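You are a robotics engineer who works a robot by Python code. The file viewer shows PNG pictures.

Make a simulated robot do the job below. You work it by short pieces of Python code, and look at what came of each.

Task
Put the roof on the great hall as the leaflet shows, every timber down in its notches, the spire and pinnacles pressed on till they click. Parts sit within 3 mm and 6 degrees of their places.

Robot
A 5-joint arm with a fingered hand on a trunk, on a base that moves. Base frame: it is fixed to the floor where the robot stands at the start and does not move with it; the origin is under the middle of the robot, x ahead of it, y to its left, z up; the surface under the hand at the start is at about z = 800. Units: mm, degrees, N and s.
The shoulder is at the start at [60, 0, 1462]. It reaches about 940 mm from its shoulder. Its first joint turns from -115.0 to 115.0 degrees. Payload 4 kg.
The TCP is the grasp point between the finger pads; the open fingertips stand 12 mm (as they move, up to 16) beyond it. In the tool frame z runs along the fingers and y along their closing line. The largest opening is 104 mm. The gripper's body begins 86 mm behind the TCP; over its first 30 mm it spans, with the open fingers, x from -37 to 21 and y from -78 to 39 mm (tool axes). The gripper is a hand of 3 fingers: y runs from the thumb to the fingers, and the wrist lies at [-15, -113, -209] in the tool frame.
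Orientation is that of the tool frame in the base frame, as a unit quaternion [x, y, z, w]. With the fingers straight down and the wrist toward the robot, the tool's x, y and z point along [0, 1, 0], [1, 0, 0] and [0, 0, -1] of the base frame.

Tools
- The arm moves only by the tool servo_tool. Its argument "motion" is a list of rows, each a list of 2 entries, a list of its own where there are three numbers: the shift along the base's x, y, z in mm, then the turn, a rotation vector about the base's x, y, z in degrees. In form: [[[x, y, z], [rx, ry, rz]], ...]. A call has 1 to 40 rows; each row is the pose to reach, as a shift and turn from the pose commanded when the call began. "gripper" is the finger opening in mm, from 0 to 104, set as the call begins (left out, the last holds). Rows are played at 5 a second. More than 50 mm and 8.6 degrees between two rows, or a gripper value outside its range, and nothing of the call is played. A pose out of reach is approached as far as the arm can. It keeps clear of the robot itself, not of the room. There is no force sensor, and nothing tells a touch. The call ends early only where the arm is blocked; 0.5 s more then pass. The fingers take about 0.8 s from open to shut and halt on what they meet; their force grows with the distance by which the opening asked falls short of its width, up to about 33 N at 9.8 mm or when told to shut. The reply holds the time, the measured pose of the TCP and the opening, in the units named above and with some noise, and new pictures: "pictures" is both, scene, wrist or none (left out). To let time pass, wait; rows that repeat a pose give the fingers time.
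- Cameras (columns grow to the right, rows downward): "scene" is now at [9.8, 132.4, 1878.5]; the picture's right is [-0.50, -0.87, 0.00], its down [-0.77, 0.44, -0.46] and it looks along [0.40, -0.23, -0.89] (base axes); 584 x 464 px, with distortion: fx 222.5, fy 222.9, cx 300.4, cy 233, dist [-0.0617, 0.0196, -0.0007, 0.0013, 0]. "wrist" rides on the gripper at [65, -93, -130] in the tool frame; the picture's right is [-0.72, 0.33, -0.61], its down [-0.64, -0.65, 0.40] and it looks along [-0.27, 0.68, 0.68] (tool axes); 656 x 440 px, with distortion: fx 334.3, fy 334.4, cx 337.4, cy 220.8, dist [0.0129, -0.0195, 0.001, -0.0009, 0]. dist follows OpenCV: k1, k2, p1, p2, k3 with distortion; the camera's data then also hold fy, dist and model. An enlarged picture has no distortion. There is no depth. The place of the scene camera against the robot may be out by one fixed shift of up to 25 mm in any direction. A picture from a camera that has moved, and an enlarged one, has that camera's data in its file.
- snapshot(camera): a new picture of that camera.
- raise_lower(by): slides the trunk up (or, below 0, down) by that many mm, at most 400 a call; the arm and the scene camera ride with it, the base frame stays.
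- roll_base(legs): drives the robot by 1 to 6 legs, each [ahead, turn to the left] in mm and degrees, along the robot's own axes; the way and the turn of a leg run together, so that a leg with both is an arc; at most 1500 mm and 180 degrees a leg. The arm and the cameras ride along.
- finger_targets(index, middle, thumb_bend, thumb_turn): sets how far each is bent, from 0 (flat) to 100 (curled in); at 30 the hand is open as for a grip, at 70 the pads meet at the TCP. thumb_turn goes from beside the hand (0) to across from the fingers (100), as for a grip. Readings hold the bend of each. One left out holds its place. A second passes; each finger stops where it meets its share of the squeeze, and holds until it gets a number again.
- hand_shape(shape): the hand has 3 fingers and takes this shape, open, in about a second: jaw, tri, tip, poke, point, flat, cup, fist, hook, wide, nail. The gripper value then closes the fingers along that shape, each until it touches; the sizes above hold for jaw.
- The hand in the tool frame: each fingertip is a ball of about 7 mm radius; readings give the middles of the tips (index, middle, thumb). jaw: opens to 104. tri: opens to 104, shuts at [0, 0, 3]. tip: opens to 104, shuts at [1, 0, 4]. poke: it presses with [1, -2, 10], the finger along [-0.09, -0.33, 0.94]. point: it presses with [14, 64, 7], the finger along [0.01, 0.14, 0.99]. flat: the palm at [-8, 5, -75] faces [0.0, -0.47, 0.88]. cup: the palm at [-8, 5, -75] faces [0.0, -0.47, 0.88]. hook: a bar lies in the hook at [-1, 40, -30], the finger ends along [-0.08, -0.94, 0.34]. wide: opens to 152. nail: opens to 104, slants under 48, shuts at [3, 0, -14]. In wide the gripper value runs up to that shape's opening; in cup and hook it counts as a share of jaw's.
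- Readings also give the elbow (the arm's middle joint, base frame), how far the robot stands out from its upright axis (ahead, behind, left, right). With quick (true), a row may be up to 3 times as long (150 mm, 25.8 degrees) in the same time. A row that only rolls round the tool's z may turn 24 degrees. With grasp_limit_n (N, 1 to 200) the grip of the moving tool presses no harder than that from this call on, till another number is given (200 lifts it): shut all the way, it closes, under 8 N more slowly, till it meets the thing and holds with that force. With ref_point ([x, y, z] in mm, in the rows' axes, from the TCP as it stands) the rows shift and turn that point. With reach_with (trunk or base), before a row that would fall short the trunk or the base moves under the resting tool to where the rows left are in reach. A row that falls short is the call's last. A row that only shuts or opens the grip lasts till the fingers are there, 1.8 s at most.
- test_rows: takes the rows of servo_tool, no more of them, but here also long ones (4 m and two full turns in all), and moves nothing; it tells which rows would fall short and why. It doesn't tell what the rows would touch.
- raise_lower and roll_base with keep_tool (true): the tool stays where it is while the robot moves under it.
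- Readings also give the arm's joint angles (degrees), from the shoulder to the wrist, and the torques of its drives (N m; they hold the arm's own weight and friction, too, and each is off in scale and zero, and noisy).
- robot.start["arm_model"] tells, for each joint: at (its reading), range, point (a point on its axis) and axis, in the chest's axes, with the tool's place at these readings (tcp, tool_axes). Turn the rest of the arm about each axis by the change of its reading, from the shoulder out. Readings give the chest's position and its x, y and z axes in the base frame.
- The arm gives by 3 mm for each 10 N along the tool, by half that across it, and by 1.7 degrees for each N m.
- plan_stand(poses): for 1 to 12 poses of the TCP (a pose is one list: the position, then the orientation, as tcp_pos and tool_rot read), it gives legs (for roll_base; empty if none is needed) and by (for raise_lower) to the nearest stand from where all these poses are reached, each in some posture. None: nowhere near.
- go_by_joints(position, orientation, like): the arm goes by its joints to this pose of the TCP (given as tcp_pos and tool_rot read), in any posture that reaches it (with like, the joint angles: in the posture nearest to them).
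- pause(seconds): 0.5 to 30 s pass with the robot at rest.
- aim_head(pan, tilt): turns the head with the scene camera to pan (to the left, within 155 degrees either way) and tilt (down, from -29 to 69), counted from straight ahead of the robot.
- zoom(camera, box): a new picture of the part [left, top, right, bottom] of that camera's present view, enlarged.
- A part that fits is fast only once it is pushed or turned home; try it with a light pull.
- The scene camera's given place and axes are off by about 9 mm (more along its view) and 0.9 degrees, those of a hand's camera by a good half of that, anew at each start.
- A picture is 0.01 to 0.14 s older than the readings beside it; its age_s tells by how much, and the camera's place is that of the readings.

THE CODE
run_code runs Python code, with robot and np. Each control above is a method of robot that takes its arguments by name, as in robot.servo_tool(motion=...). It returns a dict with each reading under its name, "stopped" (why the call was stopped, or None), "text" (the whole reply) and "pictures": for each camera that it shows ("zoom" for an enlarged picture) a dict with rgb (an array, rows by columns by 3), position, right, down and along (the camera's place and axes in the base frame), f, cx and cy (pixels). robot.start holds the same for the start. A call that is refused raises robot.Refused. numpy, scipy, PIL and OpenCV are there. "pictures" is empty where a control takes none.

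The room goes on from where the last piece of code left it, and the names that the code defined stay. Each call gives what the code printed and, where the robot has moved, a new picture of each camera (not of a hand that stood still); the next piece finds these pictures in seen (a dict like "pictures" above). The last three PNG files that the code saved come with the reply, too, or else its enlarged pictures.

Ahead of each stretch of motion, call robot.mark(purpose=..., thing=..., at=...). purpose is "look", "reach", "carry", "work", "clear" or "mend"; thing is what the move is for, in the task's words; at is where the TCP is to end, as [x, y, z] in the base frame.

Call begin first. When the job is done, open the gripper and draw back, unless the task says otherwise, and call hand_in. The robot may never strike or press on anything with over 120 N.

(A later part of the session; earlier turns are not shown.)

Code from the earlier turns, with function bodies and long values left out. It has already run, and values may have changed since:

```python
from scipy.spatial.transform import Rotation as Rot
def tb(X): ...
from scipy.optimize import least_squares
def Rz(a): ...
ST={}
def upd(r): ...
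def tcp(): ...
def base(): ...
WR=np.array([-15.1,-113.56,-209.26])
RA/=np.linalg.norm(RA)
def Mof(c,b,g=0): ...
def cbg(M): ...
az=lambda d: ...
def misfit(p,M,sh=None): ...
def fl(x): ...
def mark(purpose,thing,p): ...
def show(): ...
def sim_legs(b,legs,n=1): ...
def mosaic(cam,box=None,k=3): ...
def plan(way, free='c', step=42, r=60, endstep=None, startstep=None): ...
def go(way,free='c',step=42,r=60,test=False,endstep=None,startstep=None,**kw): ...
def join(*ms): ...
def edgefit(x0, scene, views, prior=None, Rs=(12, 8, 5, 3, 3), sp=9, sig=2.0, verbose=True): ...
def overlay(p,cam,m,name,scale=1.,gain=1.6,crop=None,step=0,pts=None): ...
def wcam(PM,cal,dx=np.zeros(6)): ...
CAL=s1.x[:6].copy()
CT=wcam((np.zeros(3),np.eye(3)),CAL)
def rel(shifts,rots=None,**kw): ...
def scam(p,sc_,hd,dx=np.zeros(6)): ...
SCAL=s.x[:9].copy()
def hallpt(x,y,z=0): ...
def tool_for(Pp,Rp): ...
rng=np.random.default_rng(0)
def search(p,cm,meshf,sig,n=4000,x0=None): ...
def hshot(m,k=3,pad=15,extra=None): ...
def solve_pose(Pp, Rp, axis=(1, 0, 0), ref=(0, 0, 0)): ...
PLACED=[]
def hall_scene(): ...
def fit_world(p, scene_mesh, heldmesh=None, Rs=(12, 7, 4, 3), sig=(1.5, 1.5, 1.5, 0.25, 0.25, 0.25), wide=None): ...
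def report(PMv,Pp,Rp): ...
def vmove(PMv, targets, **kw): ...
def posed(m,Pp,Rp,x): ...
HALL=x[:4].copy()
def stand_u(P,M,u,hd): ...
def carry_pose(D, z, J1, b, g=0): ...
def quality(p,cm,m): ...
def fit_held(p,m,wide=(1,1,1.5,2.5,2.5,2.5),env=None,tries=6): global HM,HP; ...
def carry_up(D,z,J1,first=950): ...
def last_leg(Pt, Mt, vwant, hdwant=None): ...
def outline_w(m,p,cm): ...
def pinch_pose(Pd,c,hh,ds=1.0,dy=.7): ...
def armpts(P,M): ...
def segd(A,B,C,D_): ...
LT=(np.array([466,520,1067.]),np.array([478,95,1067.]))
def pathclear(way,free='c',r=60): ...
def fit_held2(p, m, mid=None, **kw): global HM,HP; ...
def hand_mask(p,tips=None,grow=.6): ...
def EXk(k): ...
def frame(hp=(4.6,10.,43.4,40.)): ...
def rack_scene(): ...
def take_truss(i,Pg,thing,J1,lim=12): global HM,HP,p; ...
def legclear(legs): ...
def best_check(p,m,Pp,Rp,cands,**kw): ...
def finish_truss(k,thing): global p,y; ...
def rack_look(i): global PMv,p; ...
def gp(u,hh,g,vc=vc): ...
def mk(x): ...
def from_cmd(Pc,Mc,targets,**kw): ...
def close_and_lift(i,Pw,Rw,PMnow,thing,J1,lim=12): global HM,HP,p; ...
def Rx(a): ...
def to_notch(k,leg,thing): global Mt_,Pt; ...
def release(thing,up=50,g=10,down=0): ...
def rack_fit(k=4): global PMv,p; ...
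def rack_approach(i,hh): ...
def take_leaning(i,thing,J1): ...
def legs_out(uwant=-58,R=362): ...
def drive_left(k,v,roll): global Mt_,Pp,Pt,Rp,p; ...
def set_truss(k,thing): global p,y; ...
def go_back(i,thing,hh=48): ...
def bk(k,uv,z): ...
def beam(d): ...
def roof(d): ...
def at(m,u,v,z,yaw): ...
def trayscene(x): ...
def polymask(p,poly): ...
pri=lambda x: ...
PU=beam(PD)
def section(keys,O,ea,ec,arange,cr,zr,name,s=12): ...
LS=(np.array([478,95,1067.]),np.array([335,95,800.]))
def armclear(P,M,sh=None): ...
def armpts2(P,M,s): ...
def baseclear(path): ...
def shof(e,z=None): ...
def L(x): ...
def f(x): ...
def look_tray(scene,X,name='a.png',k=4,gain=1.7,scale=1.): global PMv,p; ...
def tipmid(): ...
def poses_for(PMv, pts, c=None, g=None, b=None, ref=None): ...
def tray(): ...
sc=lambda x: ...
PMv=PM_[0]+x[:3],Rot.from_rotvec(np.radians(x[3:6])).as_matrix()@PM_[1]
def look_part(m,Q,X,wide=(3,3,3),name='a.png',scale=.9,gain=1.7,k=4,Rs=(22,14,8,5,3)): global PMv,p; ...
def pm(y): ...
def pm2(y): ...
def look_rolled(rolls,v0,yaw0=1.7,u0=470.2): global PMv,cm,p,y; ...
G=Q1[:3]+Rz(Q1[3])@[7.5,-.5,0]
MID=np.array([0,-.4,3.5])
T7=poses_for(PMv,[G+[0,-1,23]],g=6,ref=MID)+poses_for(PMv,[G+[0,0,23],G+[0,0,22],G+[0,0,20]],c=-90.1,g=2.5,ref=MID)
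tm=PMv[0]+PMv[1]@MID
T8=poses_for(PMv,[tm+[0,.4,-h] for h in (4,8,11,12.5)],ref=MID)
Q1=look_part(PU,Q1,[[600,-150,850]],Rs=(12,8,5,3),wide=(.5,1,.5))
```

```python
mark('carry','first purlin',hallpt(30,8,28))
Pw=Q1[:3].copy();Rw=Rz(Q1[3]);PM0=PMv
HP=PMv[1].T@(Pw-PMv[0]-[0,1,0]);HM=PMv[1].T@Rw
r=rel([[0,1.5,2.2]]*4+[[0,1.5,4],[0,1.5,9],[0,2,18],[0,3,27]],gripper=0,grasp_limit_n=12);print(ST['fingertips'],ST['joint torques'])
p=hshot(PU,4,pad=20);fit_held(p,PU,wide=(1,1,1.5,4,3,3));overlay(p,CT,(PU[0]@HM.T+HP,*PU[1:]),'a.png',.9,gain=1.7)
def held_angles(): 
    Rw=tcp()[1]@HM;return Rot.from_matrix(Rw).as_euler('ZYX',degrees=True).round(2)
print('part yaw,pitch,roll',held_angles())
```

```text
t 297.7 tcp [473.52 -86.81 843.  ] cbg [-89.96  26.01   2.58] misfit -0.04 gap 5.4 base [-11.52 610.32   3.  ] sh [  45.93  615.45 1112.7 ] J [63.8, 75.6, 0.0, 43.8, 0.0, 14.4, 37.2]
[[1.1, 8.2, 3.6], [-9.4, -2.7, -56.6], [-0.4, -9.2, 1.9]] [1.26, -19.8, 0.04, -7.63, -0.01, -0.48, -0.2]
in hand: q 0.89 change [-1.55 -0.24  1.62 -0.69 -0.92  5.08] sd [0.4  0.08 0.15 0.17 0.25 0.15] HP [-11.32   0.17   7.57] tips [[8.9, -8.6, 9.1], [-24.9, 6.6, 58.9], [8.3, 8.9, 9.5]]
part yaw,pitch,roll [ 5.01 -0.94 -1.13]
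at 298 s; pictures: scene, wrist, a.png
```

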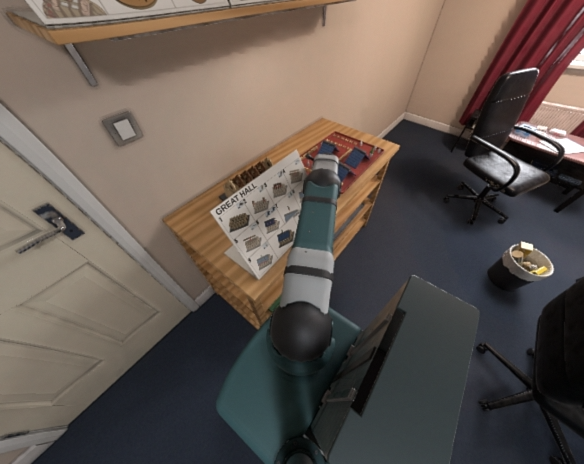

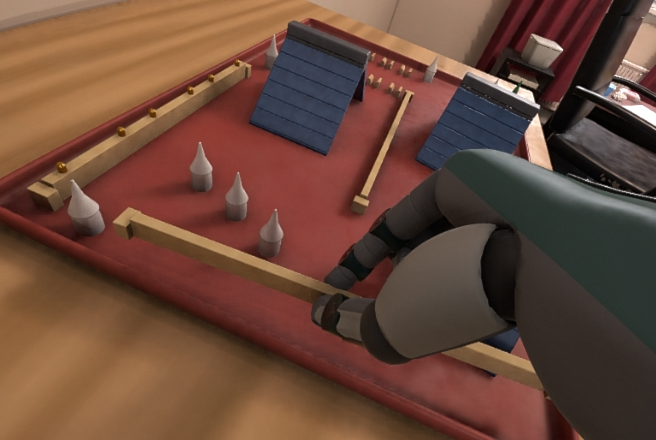

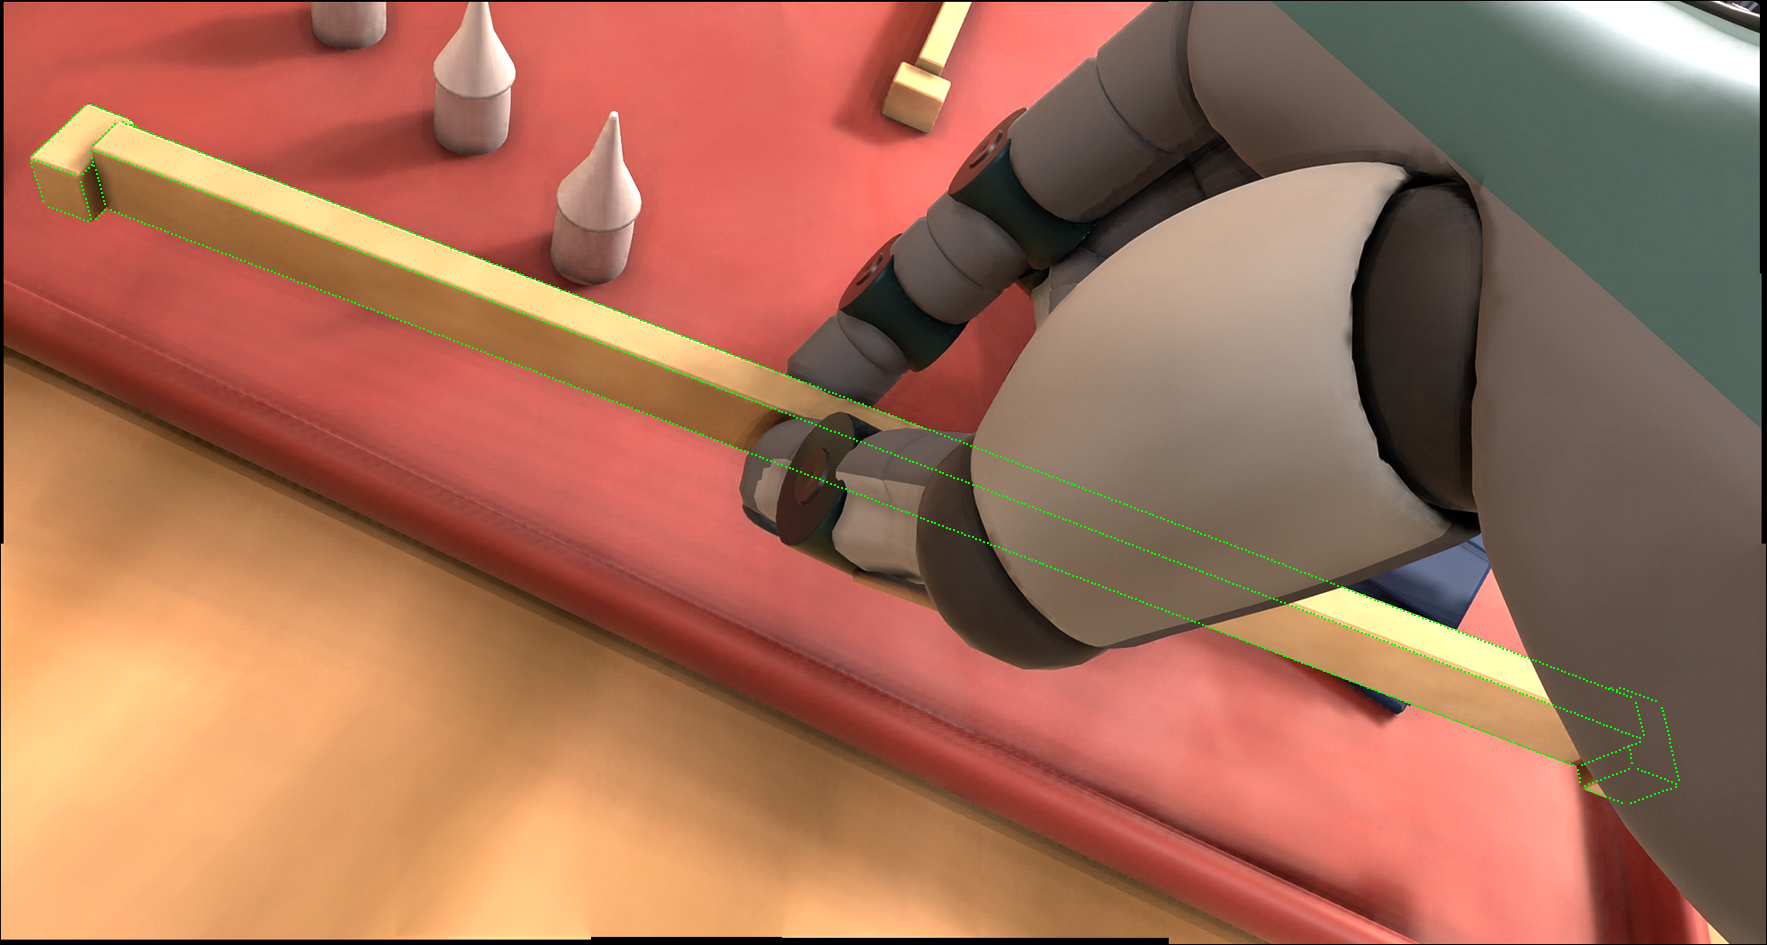

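```python
def Ry(a): return Rot.from_euler('y',a,degrees=True).as_matrix()
for k,m in enumerate(PLACED):
    Vh=(m[0]-HALL[:3])@Rz(HALL[3]);sel=(np.abs(Vh[:,0])>20)&(np.abs(Vh[:,0])<40)&(Vh[:,2]>16)
    print(k,[ (round(Vh[sel&(Vh[:,0]*s>0),1].min(),2),round(Vh[sel&(Vh[:,0]*s>0),1].max(),2)) for s in(1,-1)],[round(Vh[sel&(Vh[:,0]*s>0)&(Vh[:,2]<19),0].mean(),2) for s in(1,-1)],round(Vh[sel,2].min(),2))
Pp=hallpt(29.95,0,17.7);Rp=Rz(HALL[3]+90)
for pit in (0,3):
    Pt,Mt_=tool_for(Pp,Rp@Ry(pit));w=Pt+Mt_@WR;A=az(Mt_@RA);print(Pt,cbg(Mt_),w,A)
    for hd in (90,70,50,30):
        ax,D=stand_u(Pt,Mt_,-45,hd);print('  ',hd,ax,round(D),baseclear(np.r_[ax,hd]),armclear(Pt,Mt_,shof(np.r_[ax,hd])))
```

```text
0 [(np.float64(109.3), np.float64(114.15)), (np.float64(109.39), np.float64(114.25))] [np.float64(29.66), np.float64(-30.25)] 17.97
1 [(np.float64(-114.64), np.float64(-109.8)), (np.float64(-114.71), np.float64(-109.86))] [np.float64(29.5), np.float64(-30.41)] 17.53
2 [(np.float64(-69.64), np.float64(-64.78)), (np.float64(-69.89), np.float64(-65.02))] [np.float64(30.34), np.float64(-29.56)] 17.59
3 [(np.float64(-25.21), np.float64(-20.38)), (np.float64(-25.23), np.float64(-20.4))] [np.float64(30.36), np.float64(-29.55)] 17.52
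4 [(np.float64(20.04), np.float64(24.88)), (np.float64(20.03), np.float64(24.87))] [np.float64(29.56), np.float64(-30.35)] 17.41
5 [(np.float64(64.58), np.float64(69.5)), (np.float64(64.4), np.float64(69.29))] [np.float64(30.45), np.float64(-29.46)] 17.39
[704.97 192.5  913.14] [-7.49 24.98  1.53] [ 574.27  106.75 1093.35] 21.02126876217361
   90 [ -45.   -191.23] 663 [24.] [9, 298]
   70 [ -45.   -179.73] 641 [12.88] [15, 292]
   50 [ -45.   -162.37] 622 [42.42] [20, 285]
   30 [ -45.   -141.26] 608 [64.] [22, 280]
[705.   193.1  912.75] [-7.4  21.99  1.79] [ 574.72  116.89 1097.5 ] 18.182875691510276
   90 [ -45.   -146.66] 652 [24.] [14, 292]
   70 [ -45.  -136.3] 631 [12.88] [20, 285]
   50 [ -45.   -119.95] 612 [42.42] [24, 279]
   30 [-45.   -99.59] 598 [64.] [27, 274]
at 298 s; pictures: none, as the robot has not moved
```

```python
for zs in (1112,1200,1260,1320,1380):
    out=[]
    for pit,hd in ((0,90),(3,90),(3,50)):
        Pt,Mt_=tool_for(Pp,Rp@Ry(pit));ax,D=stand_u(Pt,Mt_,-48,hd);s=shof(np.r_[ax,hd],zs);out.append((round(np.linalg.norm(Pt+Mt_@WR-s)),armclear(Pt,Mt_,s)[0]))
    for X in (hallpt(-30,0,17.7+12),hallpt(0,0,43.6+12)):
        M=Mof(-2.56,0,2.5);ax,D=stand_u(X,M,-48,90);s=shof(np.r_[ax,90],zs);out.append((round(np.linalg.norm(X+M@WR-s)),armclear(X,M,s)[0]))
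    X=np.array([660,-206,817.]);M=Mof(1.5,0,2.5);ax,D=stand_u(X,M,-48,90);s=shof(np.r_[ax,90],zs);out.append(round(np.linalg.norm(X+M@WR-s)))
    print(zs,out)
p=mosaic('scene',[150,130,400,330],3);cm=scam(p,SCAL,base()[2]);s,e,w=armpts(*tcp())
overlay(p,cm,None,'a.png',1.6,gain=1.6,pts=np.r_[[LT[0],LT[1],LS[0],LS[1],s,e,w]])
```

```text
1112 [(667, 8), (656, 12), (615, 23), (570, 16), (601, 51), 593]
1200 [(675, 14), (663, 20), (623, 31), (576, 16), (603, 54), 613]
1260 [(687, 15), (675, 22), (636, 34), (588, 16), (611, 55), 633]
1320 [(704, 8), (692, 19), (654, 35), (605, 16), (625, 56), 658]
1380 [(726, 14), (714, 16), (677, 34), (628, 16), (645, 56), 687]
at 298 s; pictures: a.png
```

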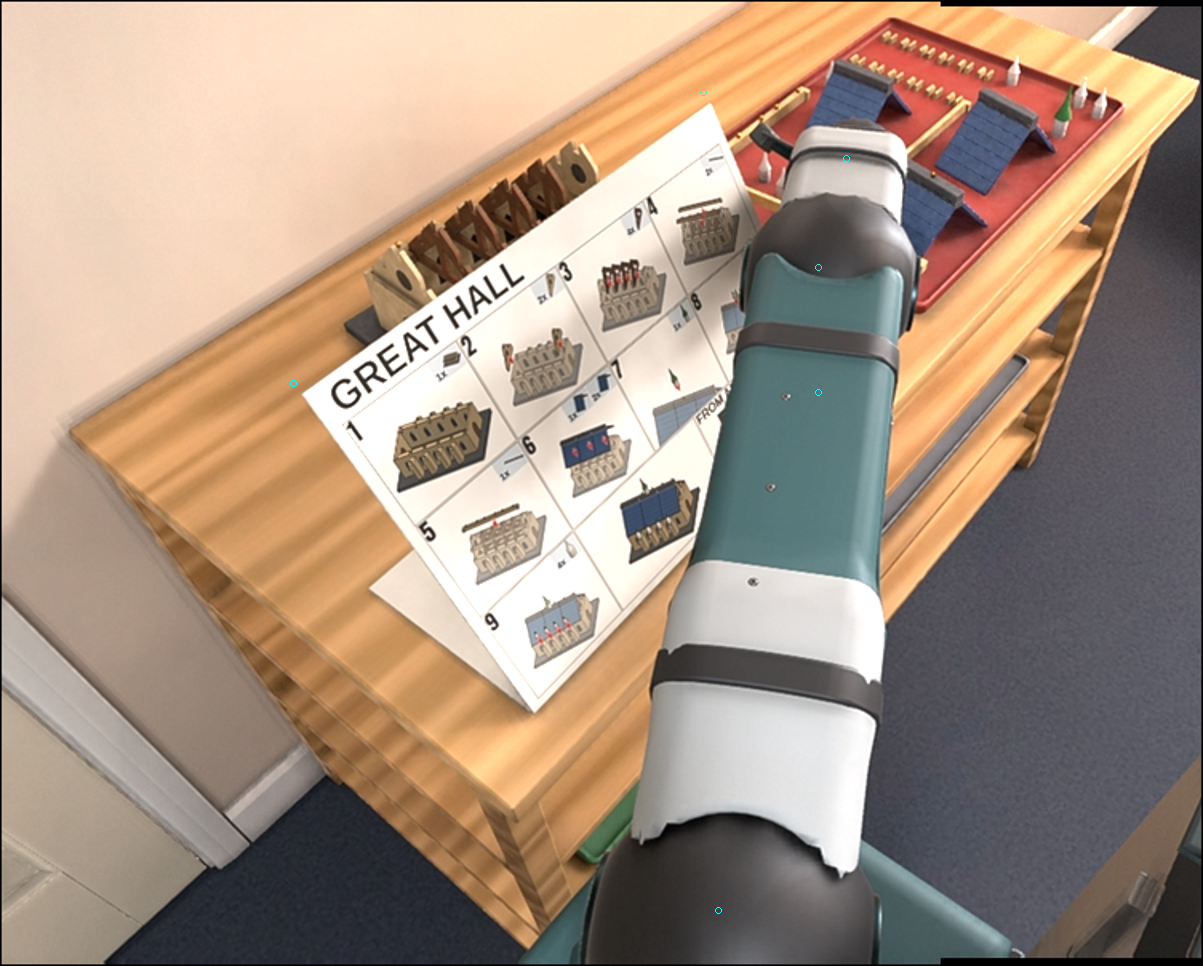

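```python
r=upd(robot.raise_lower(by=100));show()
Pc,Mc=carry_pose(540,1140,42,24,2);print(Pc,cbg(Mc))
P,M=tcp();way=[[P[0]-15,P[1]+15,1060,-88,25,2.3],[P[0]+5,P[1]+70,1140,-80,24.5,2.2],[*Pc,*cbg(Mc)]]
print(pathclear(way,r=60))
def beamclear(m,way,free='c',r=60):
    p0,M0=tcp();o=[]
    for row in plan(way,free,20,r):
        P=p0+tb(row[0]);M=Rot.from_rotvec(np.radians(tb(row[1]))).as_matrix()@M0;L=m[0][:,0].max()
        a,b=[P+M@(HP+HM@[s*L,0,0]) for s in(1,-1)];o.append(min(segd(a,b,*LT),segd(a,b,*LS))-6)
    return round(min(o))
print(beamclear(PU,way))
```

```text
t 299.4 tcp [474.6  -87.34 941.8 ] cbg [-90.02  25.87   2.35] misfit -0.17 gap 5.6 base [-11.52 610.32   3.  ] sh [  46.54  615.1  1211.39] J [63.8, 75.6, 0.0, 43.6, 0.0, 14.6, 37.2]
[ 604.87  204.98 1140.  ] [-66.39  24.     2.  ]
[ 57 130]
57
at 299 s; pictures: scene, wrist
```

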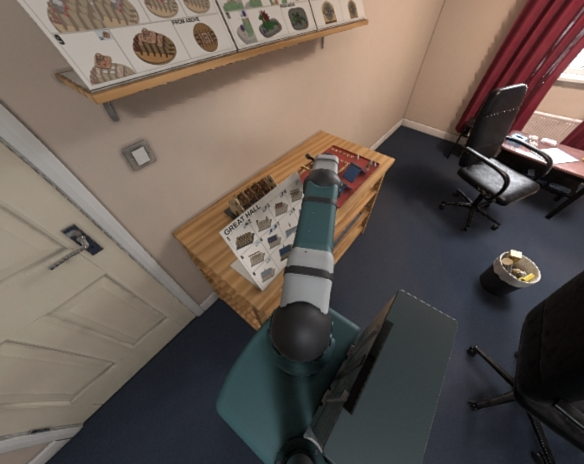

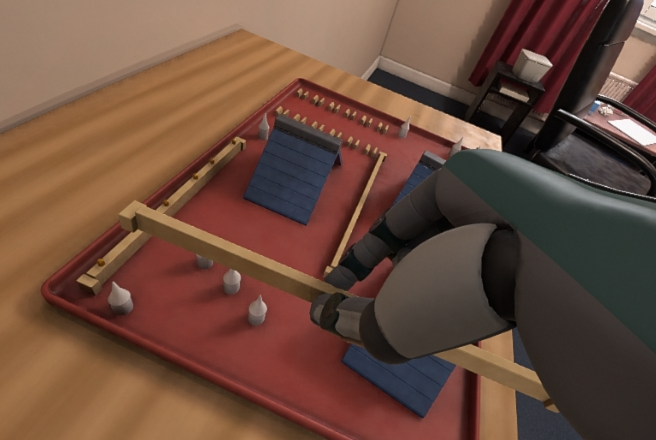

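```python
p=hshot(PU,4,pad=25);fit_held(p,PU,wide=(1,1,1.5,3,3,3));overlay(p,CT,(PU[0]@HM.T+HP,*PU[1:]),'a.png',.8,gain=1.7);print(held_angles(),ST['fingertips'])
```

```text
in hand: q 0.89 change [ 0.26 -0.02  0.24  1.37 -0.36 -2.35] sd [0.37 0.1  0.13 0.17 0.23 0.14] HP [-10.97  -0.39   7.49] tips [[9.0, -8.5, 9.0], [-26.2, 6.0, 60.5], [9.4, 8.8, 9.7]]
[ 2.59 -1.18  0.52] [[1.1, 8.2, 3.6], [-9.6, -2.1, -58.7], [1.5, -9.1, 2.0]]
at 299 s; pictures: a.png
```

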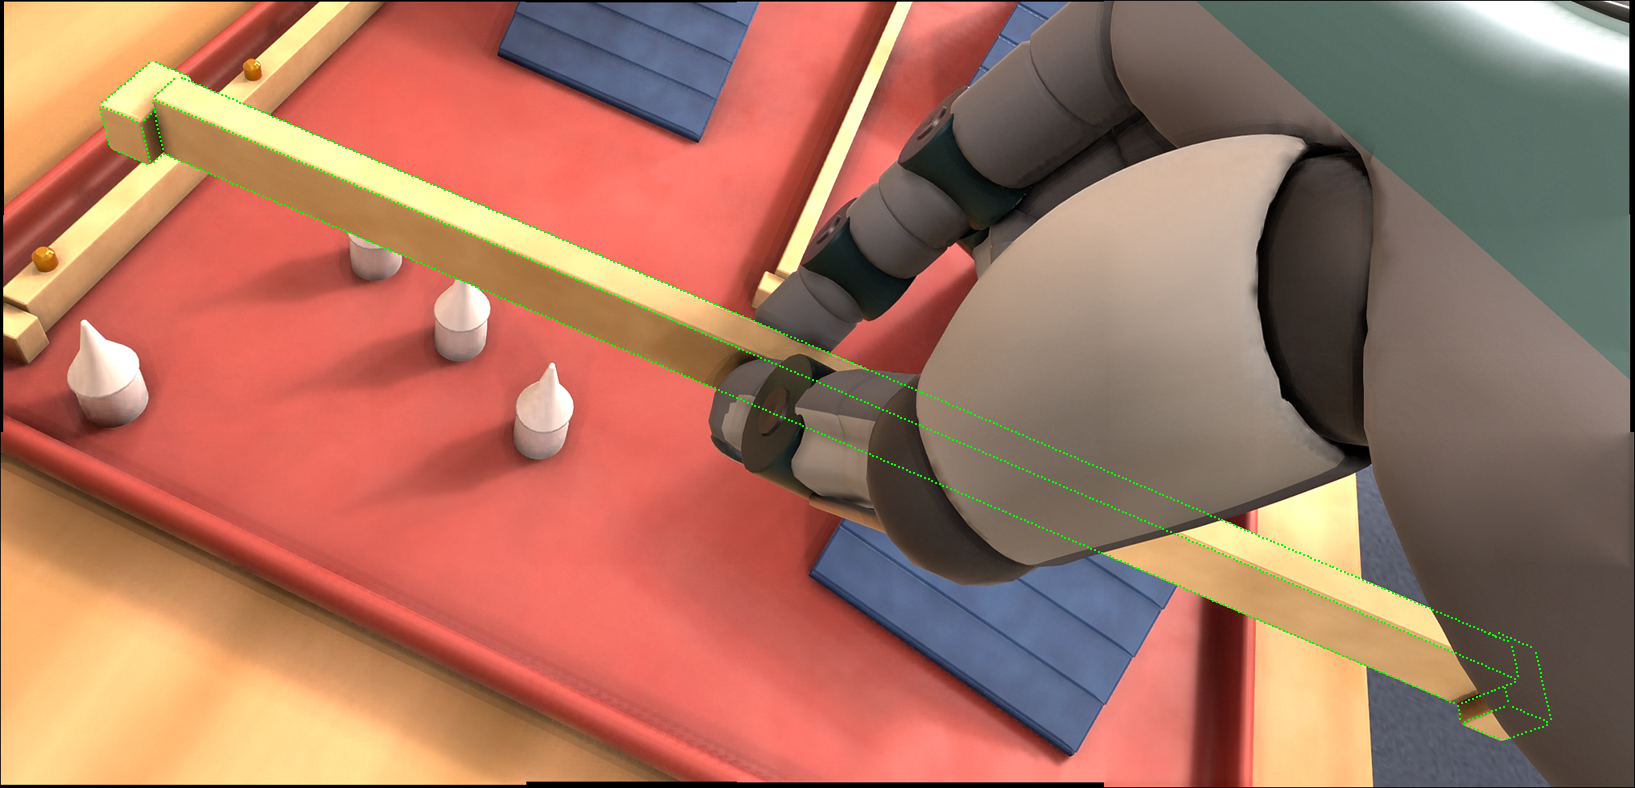

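```python
r=go(way,r=60,step=42)
b=base()
def L(x): return [[x[0],x[1]],[x[2],x[3]]]
def f(x):
    S_=sim_legs(b,L(x));return np.r_[S_[0,0]+62,S_[1,0]+56,S_[1,1]+60,(S_[1,2]-90)*5]
x=least_squares(f,[-80,87,-600,0]).x;legs=[fl(l) for l in L(x)];print(legs,sim_legs(b,legs),baseclear(sim_legs(b,legs,8)).round(0),legclear(legs))
if baseclear(sim_legs(b,legs,8)).min()>20 and min(legclear(legs))>25:
    r=upd(robot.roll_base(legs=legs));show()
    p=hshot(PU,4,pad=25);fit_held(p,PU,wide=(1,1,1.5,3,3,3));overlay(p,CT,(PU[0]@HM.T+HP,*PU[1:]),'a.png',.8,gain=1.7);print(held_angles(),ST['fingertips'])
```

```text
t 303.1 tcp [ 607.19  205.02 1139.4 ] cbg [-66.38  24.16   2.09] misfit 0.00 gap 3.5 base [-11.52 610.32   3.  ] sh [  46.49  615.3  1211.39] J [41.7, 33.5, 0.0, 87.9, 0.0, 13.4, 35.2]
[[-807.988, 131.77], [-600.0, 0.0]] [[ -11.52  610.32    3.  ]
 [-242.55   12.05  134.77]
 [ 180.   -413.92  134.77]] [ 34. 130. 218. 263. 289. 316. 304. 278. 253. 200. 147.  94.  41.   0.   0.   0.   0.] [ 81 163]
at 303 s; pictures: scene, wrist
```

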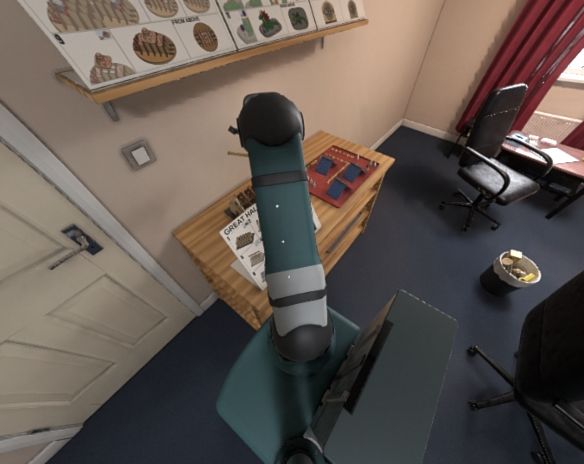

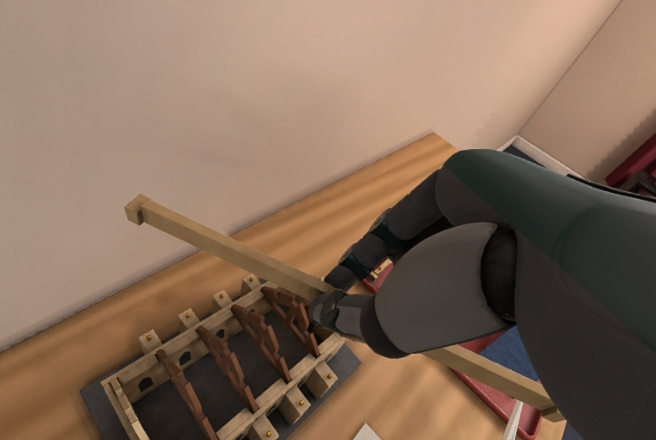

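```python
def f(x):
    S_=sim_legs(b,L(x));return np.r_[S_[1,0]+60,S_[2,0]+54,S_[2,1]+50,(S_[2,2]-90)*5]
x=least_squares(f,[-80,87,-600,0]).x;legs=[fl(l) for l in L(x)];print(legs,sim_legs(b,legs),baseclear(sim_legs(b,legs,8)).round(0),legclear(legs))
def reach_u(legs,m):
    b=base();P,M=tcp();X=(m[0]@HM.T+HP)@M.T+P-np.r_[b[:2],0]
    return max((X@Rz(q[2]-b[2]).T)[:,0].max()+q[0] for q in sim_legs(b,legs,10))
print('farthest u',reach_u(legs,PU))
if baseclear(sim_legs(b,legs,8)).min()>20 and min(legclear(legs))>25 and reach_u(legs,PU)<835:
    r=upd(robot.roll_base(legs=legs));show()
    p=hshot(PU,4,pad=25);fit_held(p,PU,wide=(1,1,1.5,3,3,3));overlay(p,CT,(PU[0]@HM.T+HP,*PU[1:]),'a.png',.8,gain=1.7);print(held_angles(),ST['fingertips'])
```

```text
[[-78.705, 88.13], [-608.25, -1.13]] [[-11.52 610.32   3.  ]
 [-60.   558.21  91.13]
 [-54.   -50.    90.  ]] [34. 43. 51. 59. 51. 33. 25. 38. 37. 36. 35. 34. 34. 33. 33. 33. 33.] [ 89 104]
farthest u 775.301452371356
t 310.5 tcp [ 383.22  547.52 1139.5 ] cbg [20.1  24.11  2.14] misfit 0.06 gap 0.8 base [-62.19 -46.3   89.  ] sh [ -61.77   14.   1210.23] J [41.7, 33.4, 0.0, 87.9, 0.0, 13.5, 35.1]
in hand: q 0.74 change [ 5.12 -3.41 -3.77  4.34  0.8  -1.28] sd [0.47 0.09 0.13 0.18 0.29 0.21] HP [-7.87  1.78 13.01] tips [[4.4, -6.0, 12.9], [-30.3, 13.1, 62.6], [3.5, 11.2, 11.7]]
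[111.4    1.43   5.13] [[1.5, 9.3, 4.1], [-7.9, -2.6, -57.6], [0.7, -7.9, 2.7]]
at 311 s; pictures: scene, wrist, a.png
```

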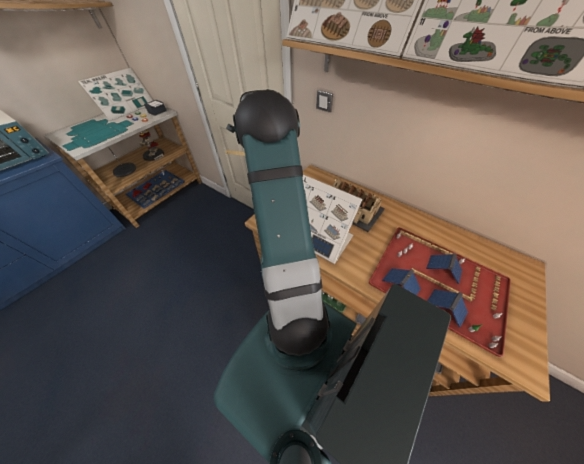

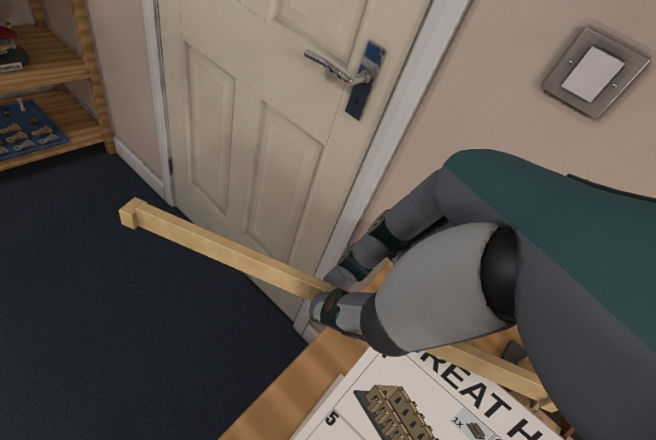

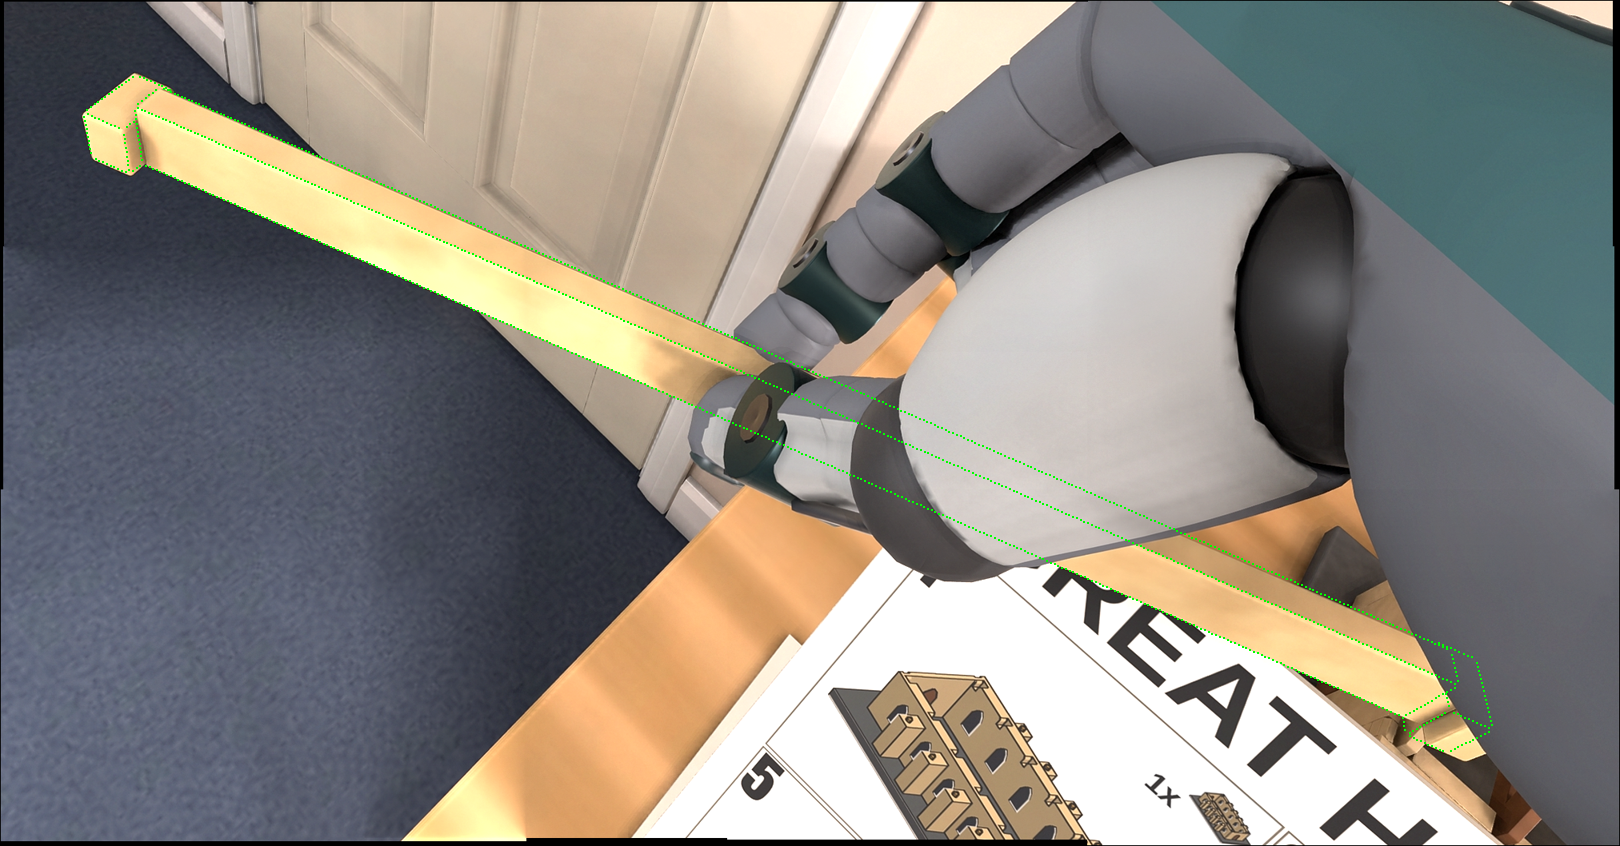

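```python
def fit_pinched(p,m,wide=(1,.5,1.5,4,3,3),env=None,tries=8,sy=.25,y0=0.):
    global HP,HM
    tm=tipmid();c=(tm-HP)@HM;HP=HP+HM@[0,c[1]-y0,0];c=(tm-HP)@HM
    def sc(x):
        mm=((m[0]-c)@Rot.from_rotvec(np.radians(x[3:])).as_matrix().T+c+x[:3])@HM.T+HP,m[1],m[2]
        return mm if env is None else join(mm,env)
    starts=[(np.zeros(6),(22,16,10,6,4,3)),(np.zeros(6),(6,4,3))]
    if wide: starts+=[(search(p,CT,sc,wide,2500)[0],(12,8,5,3))]
    best=None
    for k in range(len(starts)+tries):
        x0,Rs=starts[k] if k<len(starts) else (best[1]+rng.normal(size=6)*[1.5,.2,1,3,.7,.7],(16,10,5,3,3))
        x,sd=edgefit(x0,sc,[(p,lambda x:CT)],prior=lambda x:x/[4,sy/2,3,10,10,10],Rs=Rs,verbose=False,sp=7);q=quality(p,CT,sc(x))
        if best is None or q>best[0]: best=(q,x,sd)
        if k>=len(starts)-1 and best[0]>.86: break
    q,x,sd=best;R=Rot.from_rotvec(np.radians(x[3:])).as_matrix();HP=HP+HM@(c+x[:3]-R@c);HM=HM@R
    print('in hand: q %.2f change'%q,x,'sd',sd,'HP',HP,'tips',((np.array(p['st']['fingertips'])-HP)@HM).round(1).tolist());return q
HP=HP+HM@[-4,0,3]
fit_pinched(p,PU);overlay(p,CT,(PU[0]@HM.T+HP,*PU[1:]),'a.png',.9,gain=1.4);print(held_angles())
```

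```text
in hand: q 0.66 change [ 1.23 -0.35 -0.11 -0.95 -0.51  0.38] sd [0.42 0.08 0.1  0.17 0.25 0.18] HP [-9.02  0.21  9.08] tips [[7.2, -8.3, 9.9], [-27.0, 10.3, 60.2], [6.4, 9.0, 9.0]]
[111.74   0.9    4.18]
at 311 s; pictures: a.png
```

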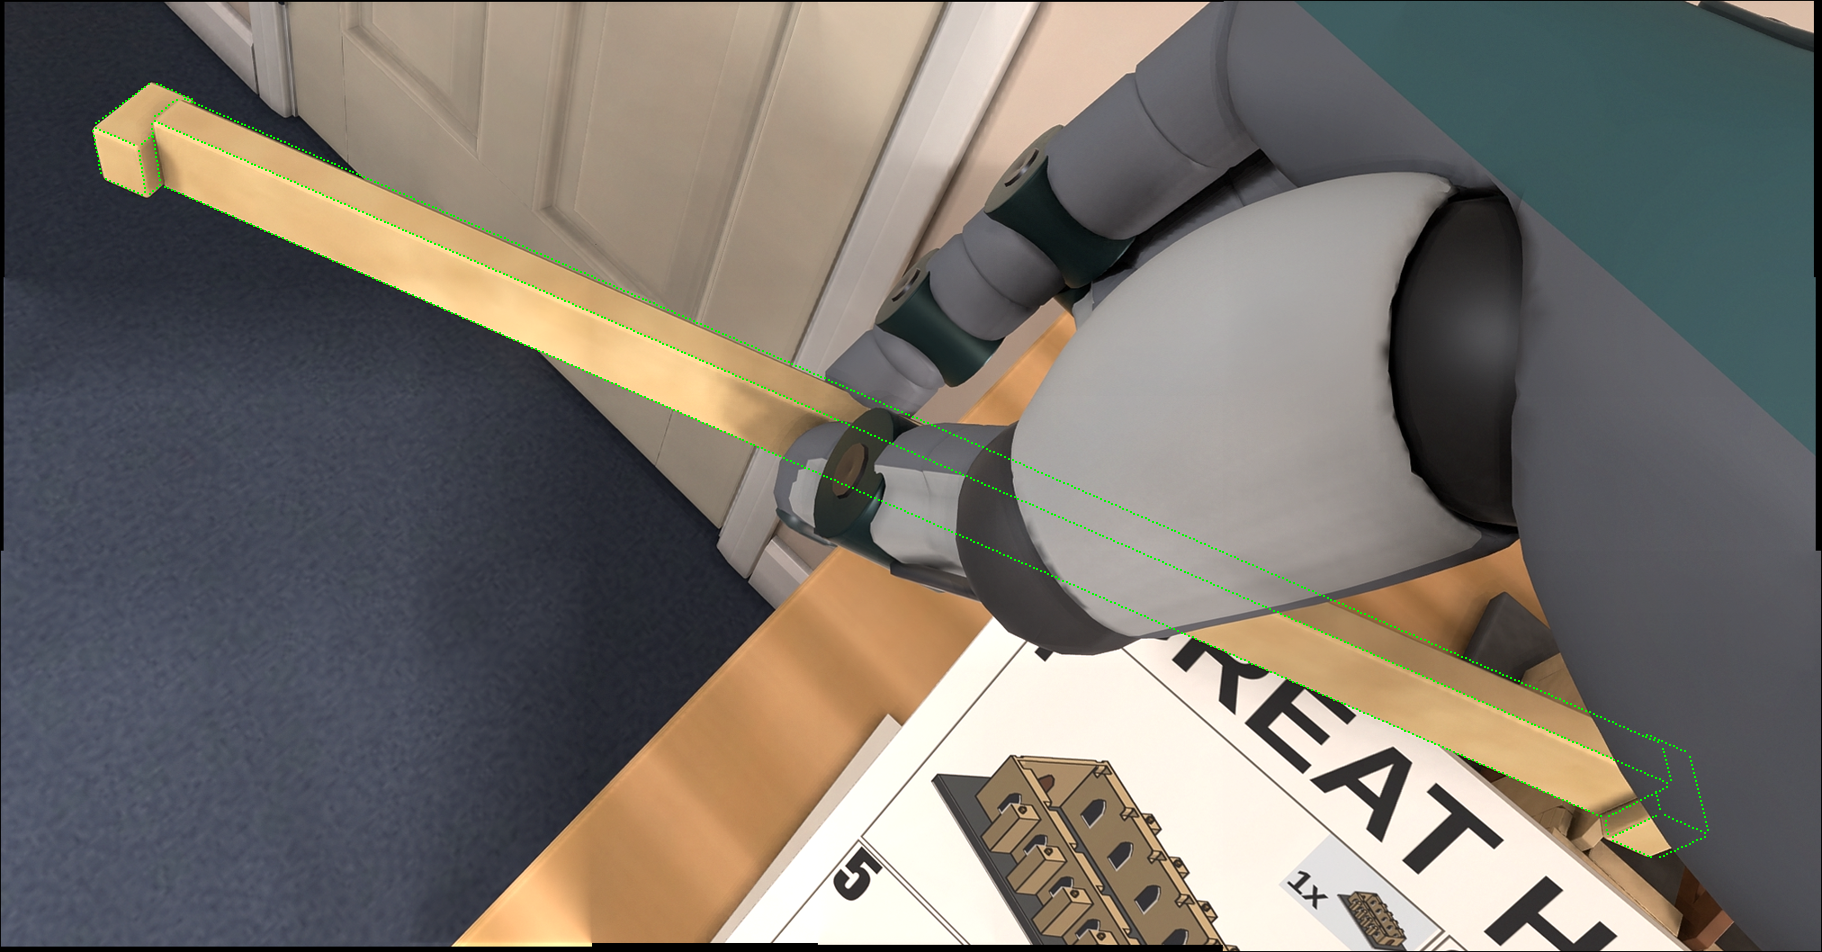

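```python
Pt,Mt_=tool_for(Pp,Rp@Ry(2.5));print(Pt,cbg(Mt_),az(Mt_@RA))
for hd in (62,55,48):
    leg=last_leg(Pt,Mt_,0,hd);e=sim_legs(base(),[leg])[-1];print(armclear(Pt,Mt_,shof(e)),baseclear(sim_legs(base(),[leg],6)).round(0),legclear([leg]),reach_u([leg],PU))
```

```text
[703.34 190.36 913.26] [-3.96 22.62  6.36] 20.346421412691882
leg [-141.651, -27.0] ends [ -97.33 -182.18   62.  ] D 685.9437201660666 clear 81.18780723679225
[0, 307] [40. 35. 35. 39. 46. 57. 72.] [ 58 183] 587.028180549897
leg [-141.583, -34.0] ends [-105.3  -178.99   55.  ] D 687.7555421670336 clear 81.18780723679225
[-1, 307] [40. 35. 35. 41. 53. 69. 92.] [ 58 169] 628.0579579053682
leg [-141.465, -41.0] ends [-112.94 -175.13   48.  ] D 689.751513575845 clear 81.18780723679225
[-2, 308] [ 40.  34.  35.  45.  61.  85. 115.] [ 58 163] 658.4926441301268
at 311 s; pictures: none, as the robot has not moved
```

```python
b=base()
for rl in (0,2.5):
  for pit in (1,2.5,4):
    Pt,Mt_=tool_for(Pp,Rp@Ry(pit)@Rx(rl))
    for hd,u in ((25,-20),(40,-25)):
        ax,D=stand_u(Pt,Mt_,u,hd);s=shof(np.r_[ax,hd]);print(rl,pit,cbg(Mt_).round(1),hd,ax,round(D),baseclear(np.r_[ax,hd]).round(0),armclear(Pt,Mt_,s))
```

```text
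0 1 [-4.1 24.1  6.3] 25 [ -20.   -133.76] 569 [39.] [23, 251]
0 1 [-4.1 24.1  6.3] 40 [ -25.   -152.27] 583 [44.] [21, 259]
0 2.5 [-4.  22.6  6.4] 25 [ -20.   -116.16] 564 [39.] [24, 248]
0 2.5 [-4.  22.6  6.4] 40 [ -25.   -134.35] 579 [44.] [23, 256]
0 4 [-3.8 21.1  6.4] 25 [-20.   -98.32] 560 [39.] [27, 246]
0 4 [-3.8 21.1  6.4] 40 [ -25.   -116.17] 574 [44.] [25, 254]
2.5 1 [-4.2 24.1  3.8] 25 [ -20.   -147.03] 581 [39.] [31, 249]
2.5 1 [-4.2 24.1  3.8] 40 [ -25.   -165.79] 596 [44.] [29, 257]
2.5 2.5 [-4.1 22.6  3.9] 25 [ -20.   -127.93] 576 [39.] [33, 246]
2.5 2.5 [-4.1 22.6  3.9] 40 [ -25.   -146.33] 590 [44.] [31, 254]
2.5 4 [-4.  21.   3.9] 25 [ -20.   -108.57] 571 [39.] [35, 243]
2.5 4 [-4.  21.   3.9] 40 [ -25.   -126.61] 585 [44.] [33, 251]
at 311 s; pictures: none, as the robot has not moved
```

```python
Pt,Mt_=tool_for(Pp,Rp@Ry(2.5)@Rx(1.5));ax,D=stand_u(Pt,Mt_,-27,40)
def L(x): return [[x[0],x[1]],[x[2],x[3]]]
def f(x):
    e=sim_legs(b,L(x))[-1];return np.r_[e[:2]-ax,(e[2]-40)*3,x[2]*.01,x[0]*.01,x[3]*.03]
x=least_squares(f,[-150,-25,80,-24]).x;legs=[fl(l) for l in L(x)];print(legs,sim_legs(b,legs),baseclear(sim_legs(b,legs,6)).round(0),legclear(legs),reach_u(legs,PU))
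if baseclear(sim_legs(b,legs,8)).min()>20 and min(legclear(legs))>25 and reach_u(legs,PU)<835:
    r=upd(robot.roll_base(legs=legs));show()
    Pt,Mt_,a=solve_pose(Pp+[0,0,45],Rp@Rx(1.5),axis=(0,1,0));print(Pt,cbg(Mt_),'pitch',a)
    way=[[Pt[0]+8,Pt[1]-20,1060,*cbg(Mt_)],[*Pt,*cbg(Mt_)]];print(pathclear(way,r=50),beamclear(PU,way))
```

```text
[[-175.728, 0.109], [91.274, -49.109]] [[ -62.19  -46.3    89.  ]
 [ -65.09 -222.01   89.11]
 [ -27.06 -142.09   40.  ]] [40. 40. 41. 41. 42. 42. 43. 33. 27. 27. 31. 40. 46.] [61 97] 773.7691117634224
t 314.3 tcp [ 711.71  -87.28 1139.7 ] cbg [-28.71  24.15   2.21] misfit -0.17 gap 0.6 base [ -27.17 -145.24   40.5 ] sh [  18.1  -106.02 1210.7 ] J [41.7, 33.5, 0.0, 87.9, 0.0, 13.5, 35.1]
[703.65 190.32 958.3 ] [-3.97 22.68  4.86] pitch 2.4003148304598527
[ 58 103] 222
at 314 s; pictures: scene, wrist
```

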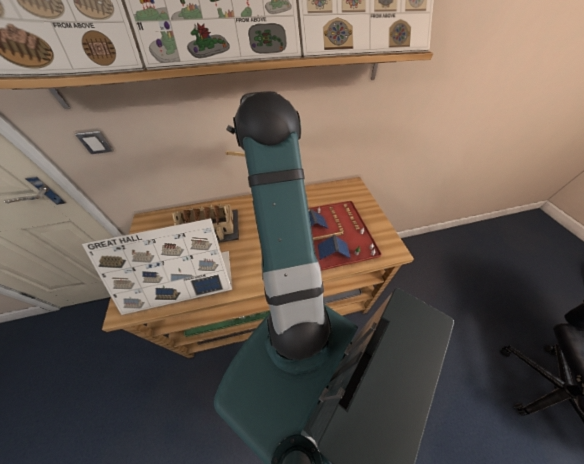

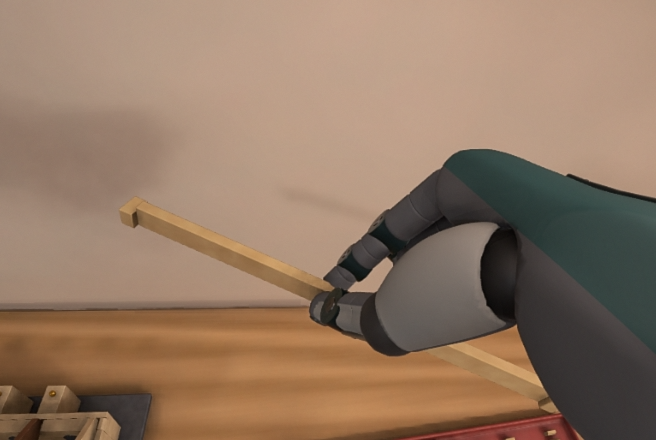

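```python
Pt,Mt_,a=solve_pose(Pp+[0,0,32],Rp@Rx(1.5),axis=(0,1,0));mark('carry','first purlin',Pt-[0,0,32])
way=[[Pt[0]+3,Pt[1]-5,1050,*cbg(Mt_)],[*Pt,*cbg(Mt_)]];print(pathclear(way,r=70))
r=go(way,r=70,step=42,endstep=8)
def look_beam(m,Pp,Rp,name='a.png',k=4,scale=.9,gain=1.6,wide=(.7,.3,.7,2,1.5,1.5),env=None):
    global p,PMv
    ex=posed(m,Pp,Rp,np.zeros(6))[0];p=hshot(m,k,pad=25,extra=np.r_[ex,[hallpt(60,120,0),hallpt(90,70,-10),hallpt(-30,120,0)]]);fit_pinched(p,m,wide=wide);PMv=fit_world(p,hall_scene(),m);d=report(PMv,Pp,Rp)
    mm=((m[0]@HM.T+HP)@PMv[1].T+PMv[0],*m[1:]);ends(m,PMv,Pp,Rp);overlay(p,wcam(PMv,CAL),join(hall_scene(),mm),name,scale,gain=gain);return d
def ends(m,PM,Pp,Rp,L=112.5):
    print('ends (left,right) - place:',[((PM[0]+PM[1]@(HP+HM@[s*L,0,0])-Pp)@Rp-[s*L,0,0]).round(2).tolist() for s in(1,-1)])
d=look_beam(PU,Pp,Rp)
```

```text
[ 49 103]
t 317.5 tcp [703.42 189.58 945.8 ] cbg [-4.18 22.71  4.9 ] misfit -0.19 gap 1.6 base [ -27.15 -145.34   40.6 ] sh [  18.27 -106.02 1210.69] J [19.7, 60.0, 0.0, 75.2, 0.0, -2.2, 31.7]
in hand: q 0.83 change [ 0.49 -0.33 -0.35 -2.94 -0.13  0.37] sd [0.37 0.07 0.09 0.17 0.22 0.15] HP [-8.7   0.37  9.64] tips [[6.7, -7.7, 10.0], [-27.3, 7.5, 61.0], [6.4, 8.3, 9.8]]
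fit: [(1540, 1591, 0.79)]
tool corr [0.35 1.03 0.5  0.26 0.13 0.1 ] sd [0.03 0.02 0.03 0.02 0.02 0.01]
part - place (part axes): shift [ 0.67 -1.44 31.73] turn [-1.33  2.06  0.49]
ends (left,right) - place: [[0.6, -0.53, 27.67], [0.75, -2.35, 35.78]]
at 318 s; pictures: scene, wrist
```

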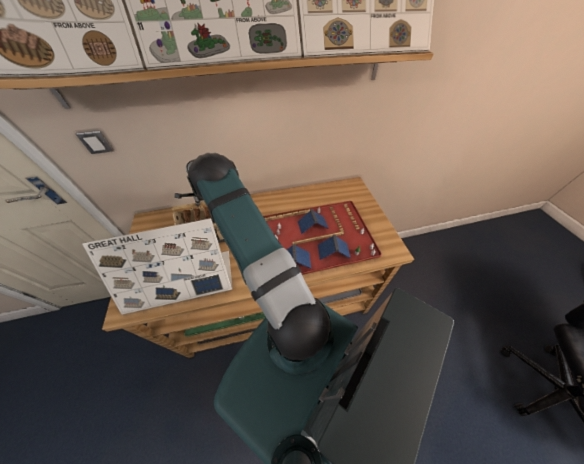

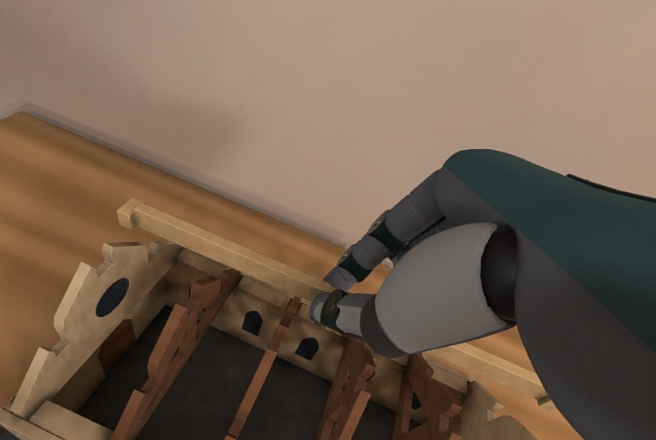

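```python
print(p['rgb'].shape)
def show_fit(m,name='a.png',scale=.7,gain=1.7,crop=None):
    mm=((m[0]@HM.T+HP)@PMv[1].T+PMv[0],*m[1:]);overlay(p,wcam(PMv,CAL),join(hall_scene(),mm),name,scale,gain=gain,crop=crop)
show_fit(PU)
```

```text
(1080, 2275, 3)
at 318 s; pictures: a.png
```

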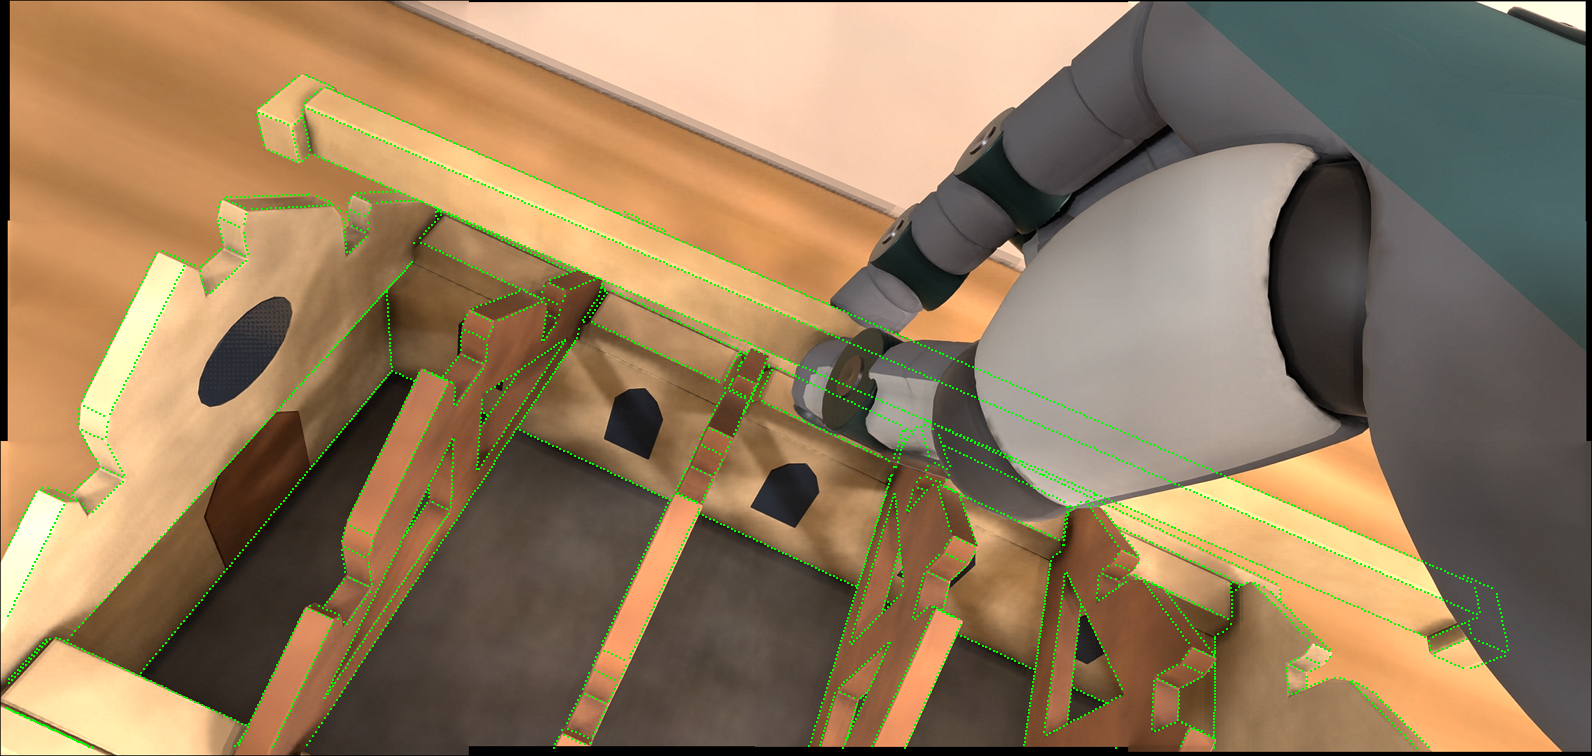

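```python
def beam_path(pts,rl=0,yaw=0):
    out=[]
    for x,yy,z in pts:
        Pt,Mt_,a=solve_pose(Pp+Rp@[x,yy,z],Rp@Rz(yaw)@Rx(rl),axis=(0,1,0));out.append((Pt,Mt_))
    print('pitch %.2f'%a,'misfit offset %.2f'%(misfit(*PMv)-misfit(*tcp())));return out,a
TB,a=beam_path([(1,0,27),(1,0,23),(1,0,19),(.6,0,17.5)],rl=-.5);print(armclear(*TB[-1]))
r=vmove(PMv,TB)
d=look_beam(PU,Pp,Rp,scale=.7,wide=None)
```

```text
pitch 2.12 misfit offset 0.54
[42, 246]
t 318.6 tcp [702.31 190.2  932.6 ] cbg [-4.33 22.73  4.03] misfit 0.01 gap 1.6 base [ -27.15 -145.34   40.6 ] sh [  18.28 -106.02 1210.69] J [19.6, 61.6, 0.0, 74.3, 0.0, -2.0, 32.1]
in hand: q 0.79 change [-0.6  -0.33  0.   -0.08 -0.68  0.08] sd [0.37 0.07 0.1  0.17 0.22 0.14] HP [-9.17  0.42  9.51] tips [[7.2, -7.7, 10.0], [-26.1, 7.5, 61.4], [7.0, 8.3, 9.8]]
fit: [(1494, 1554, 0.82)]
tool corr [ 0.66 -0.62 -0.31  0.14  0.11  0.04] sd [0.02 0.02 0.03 0.02 0.02 0.01]
part - place (part axes): shift [-0.69  0.18 18.33] turn [-0.53  1.47  0.29]
ends (left,right) - place: [[-0.73, 0.75, 15.44], [-0.65, -0.38, 21.23]]
at 319 s; pictures: scene, wrist, a.png
```

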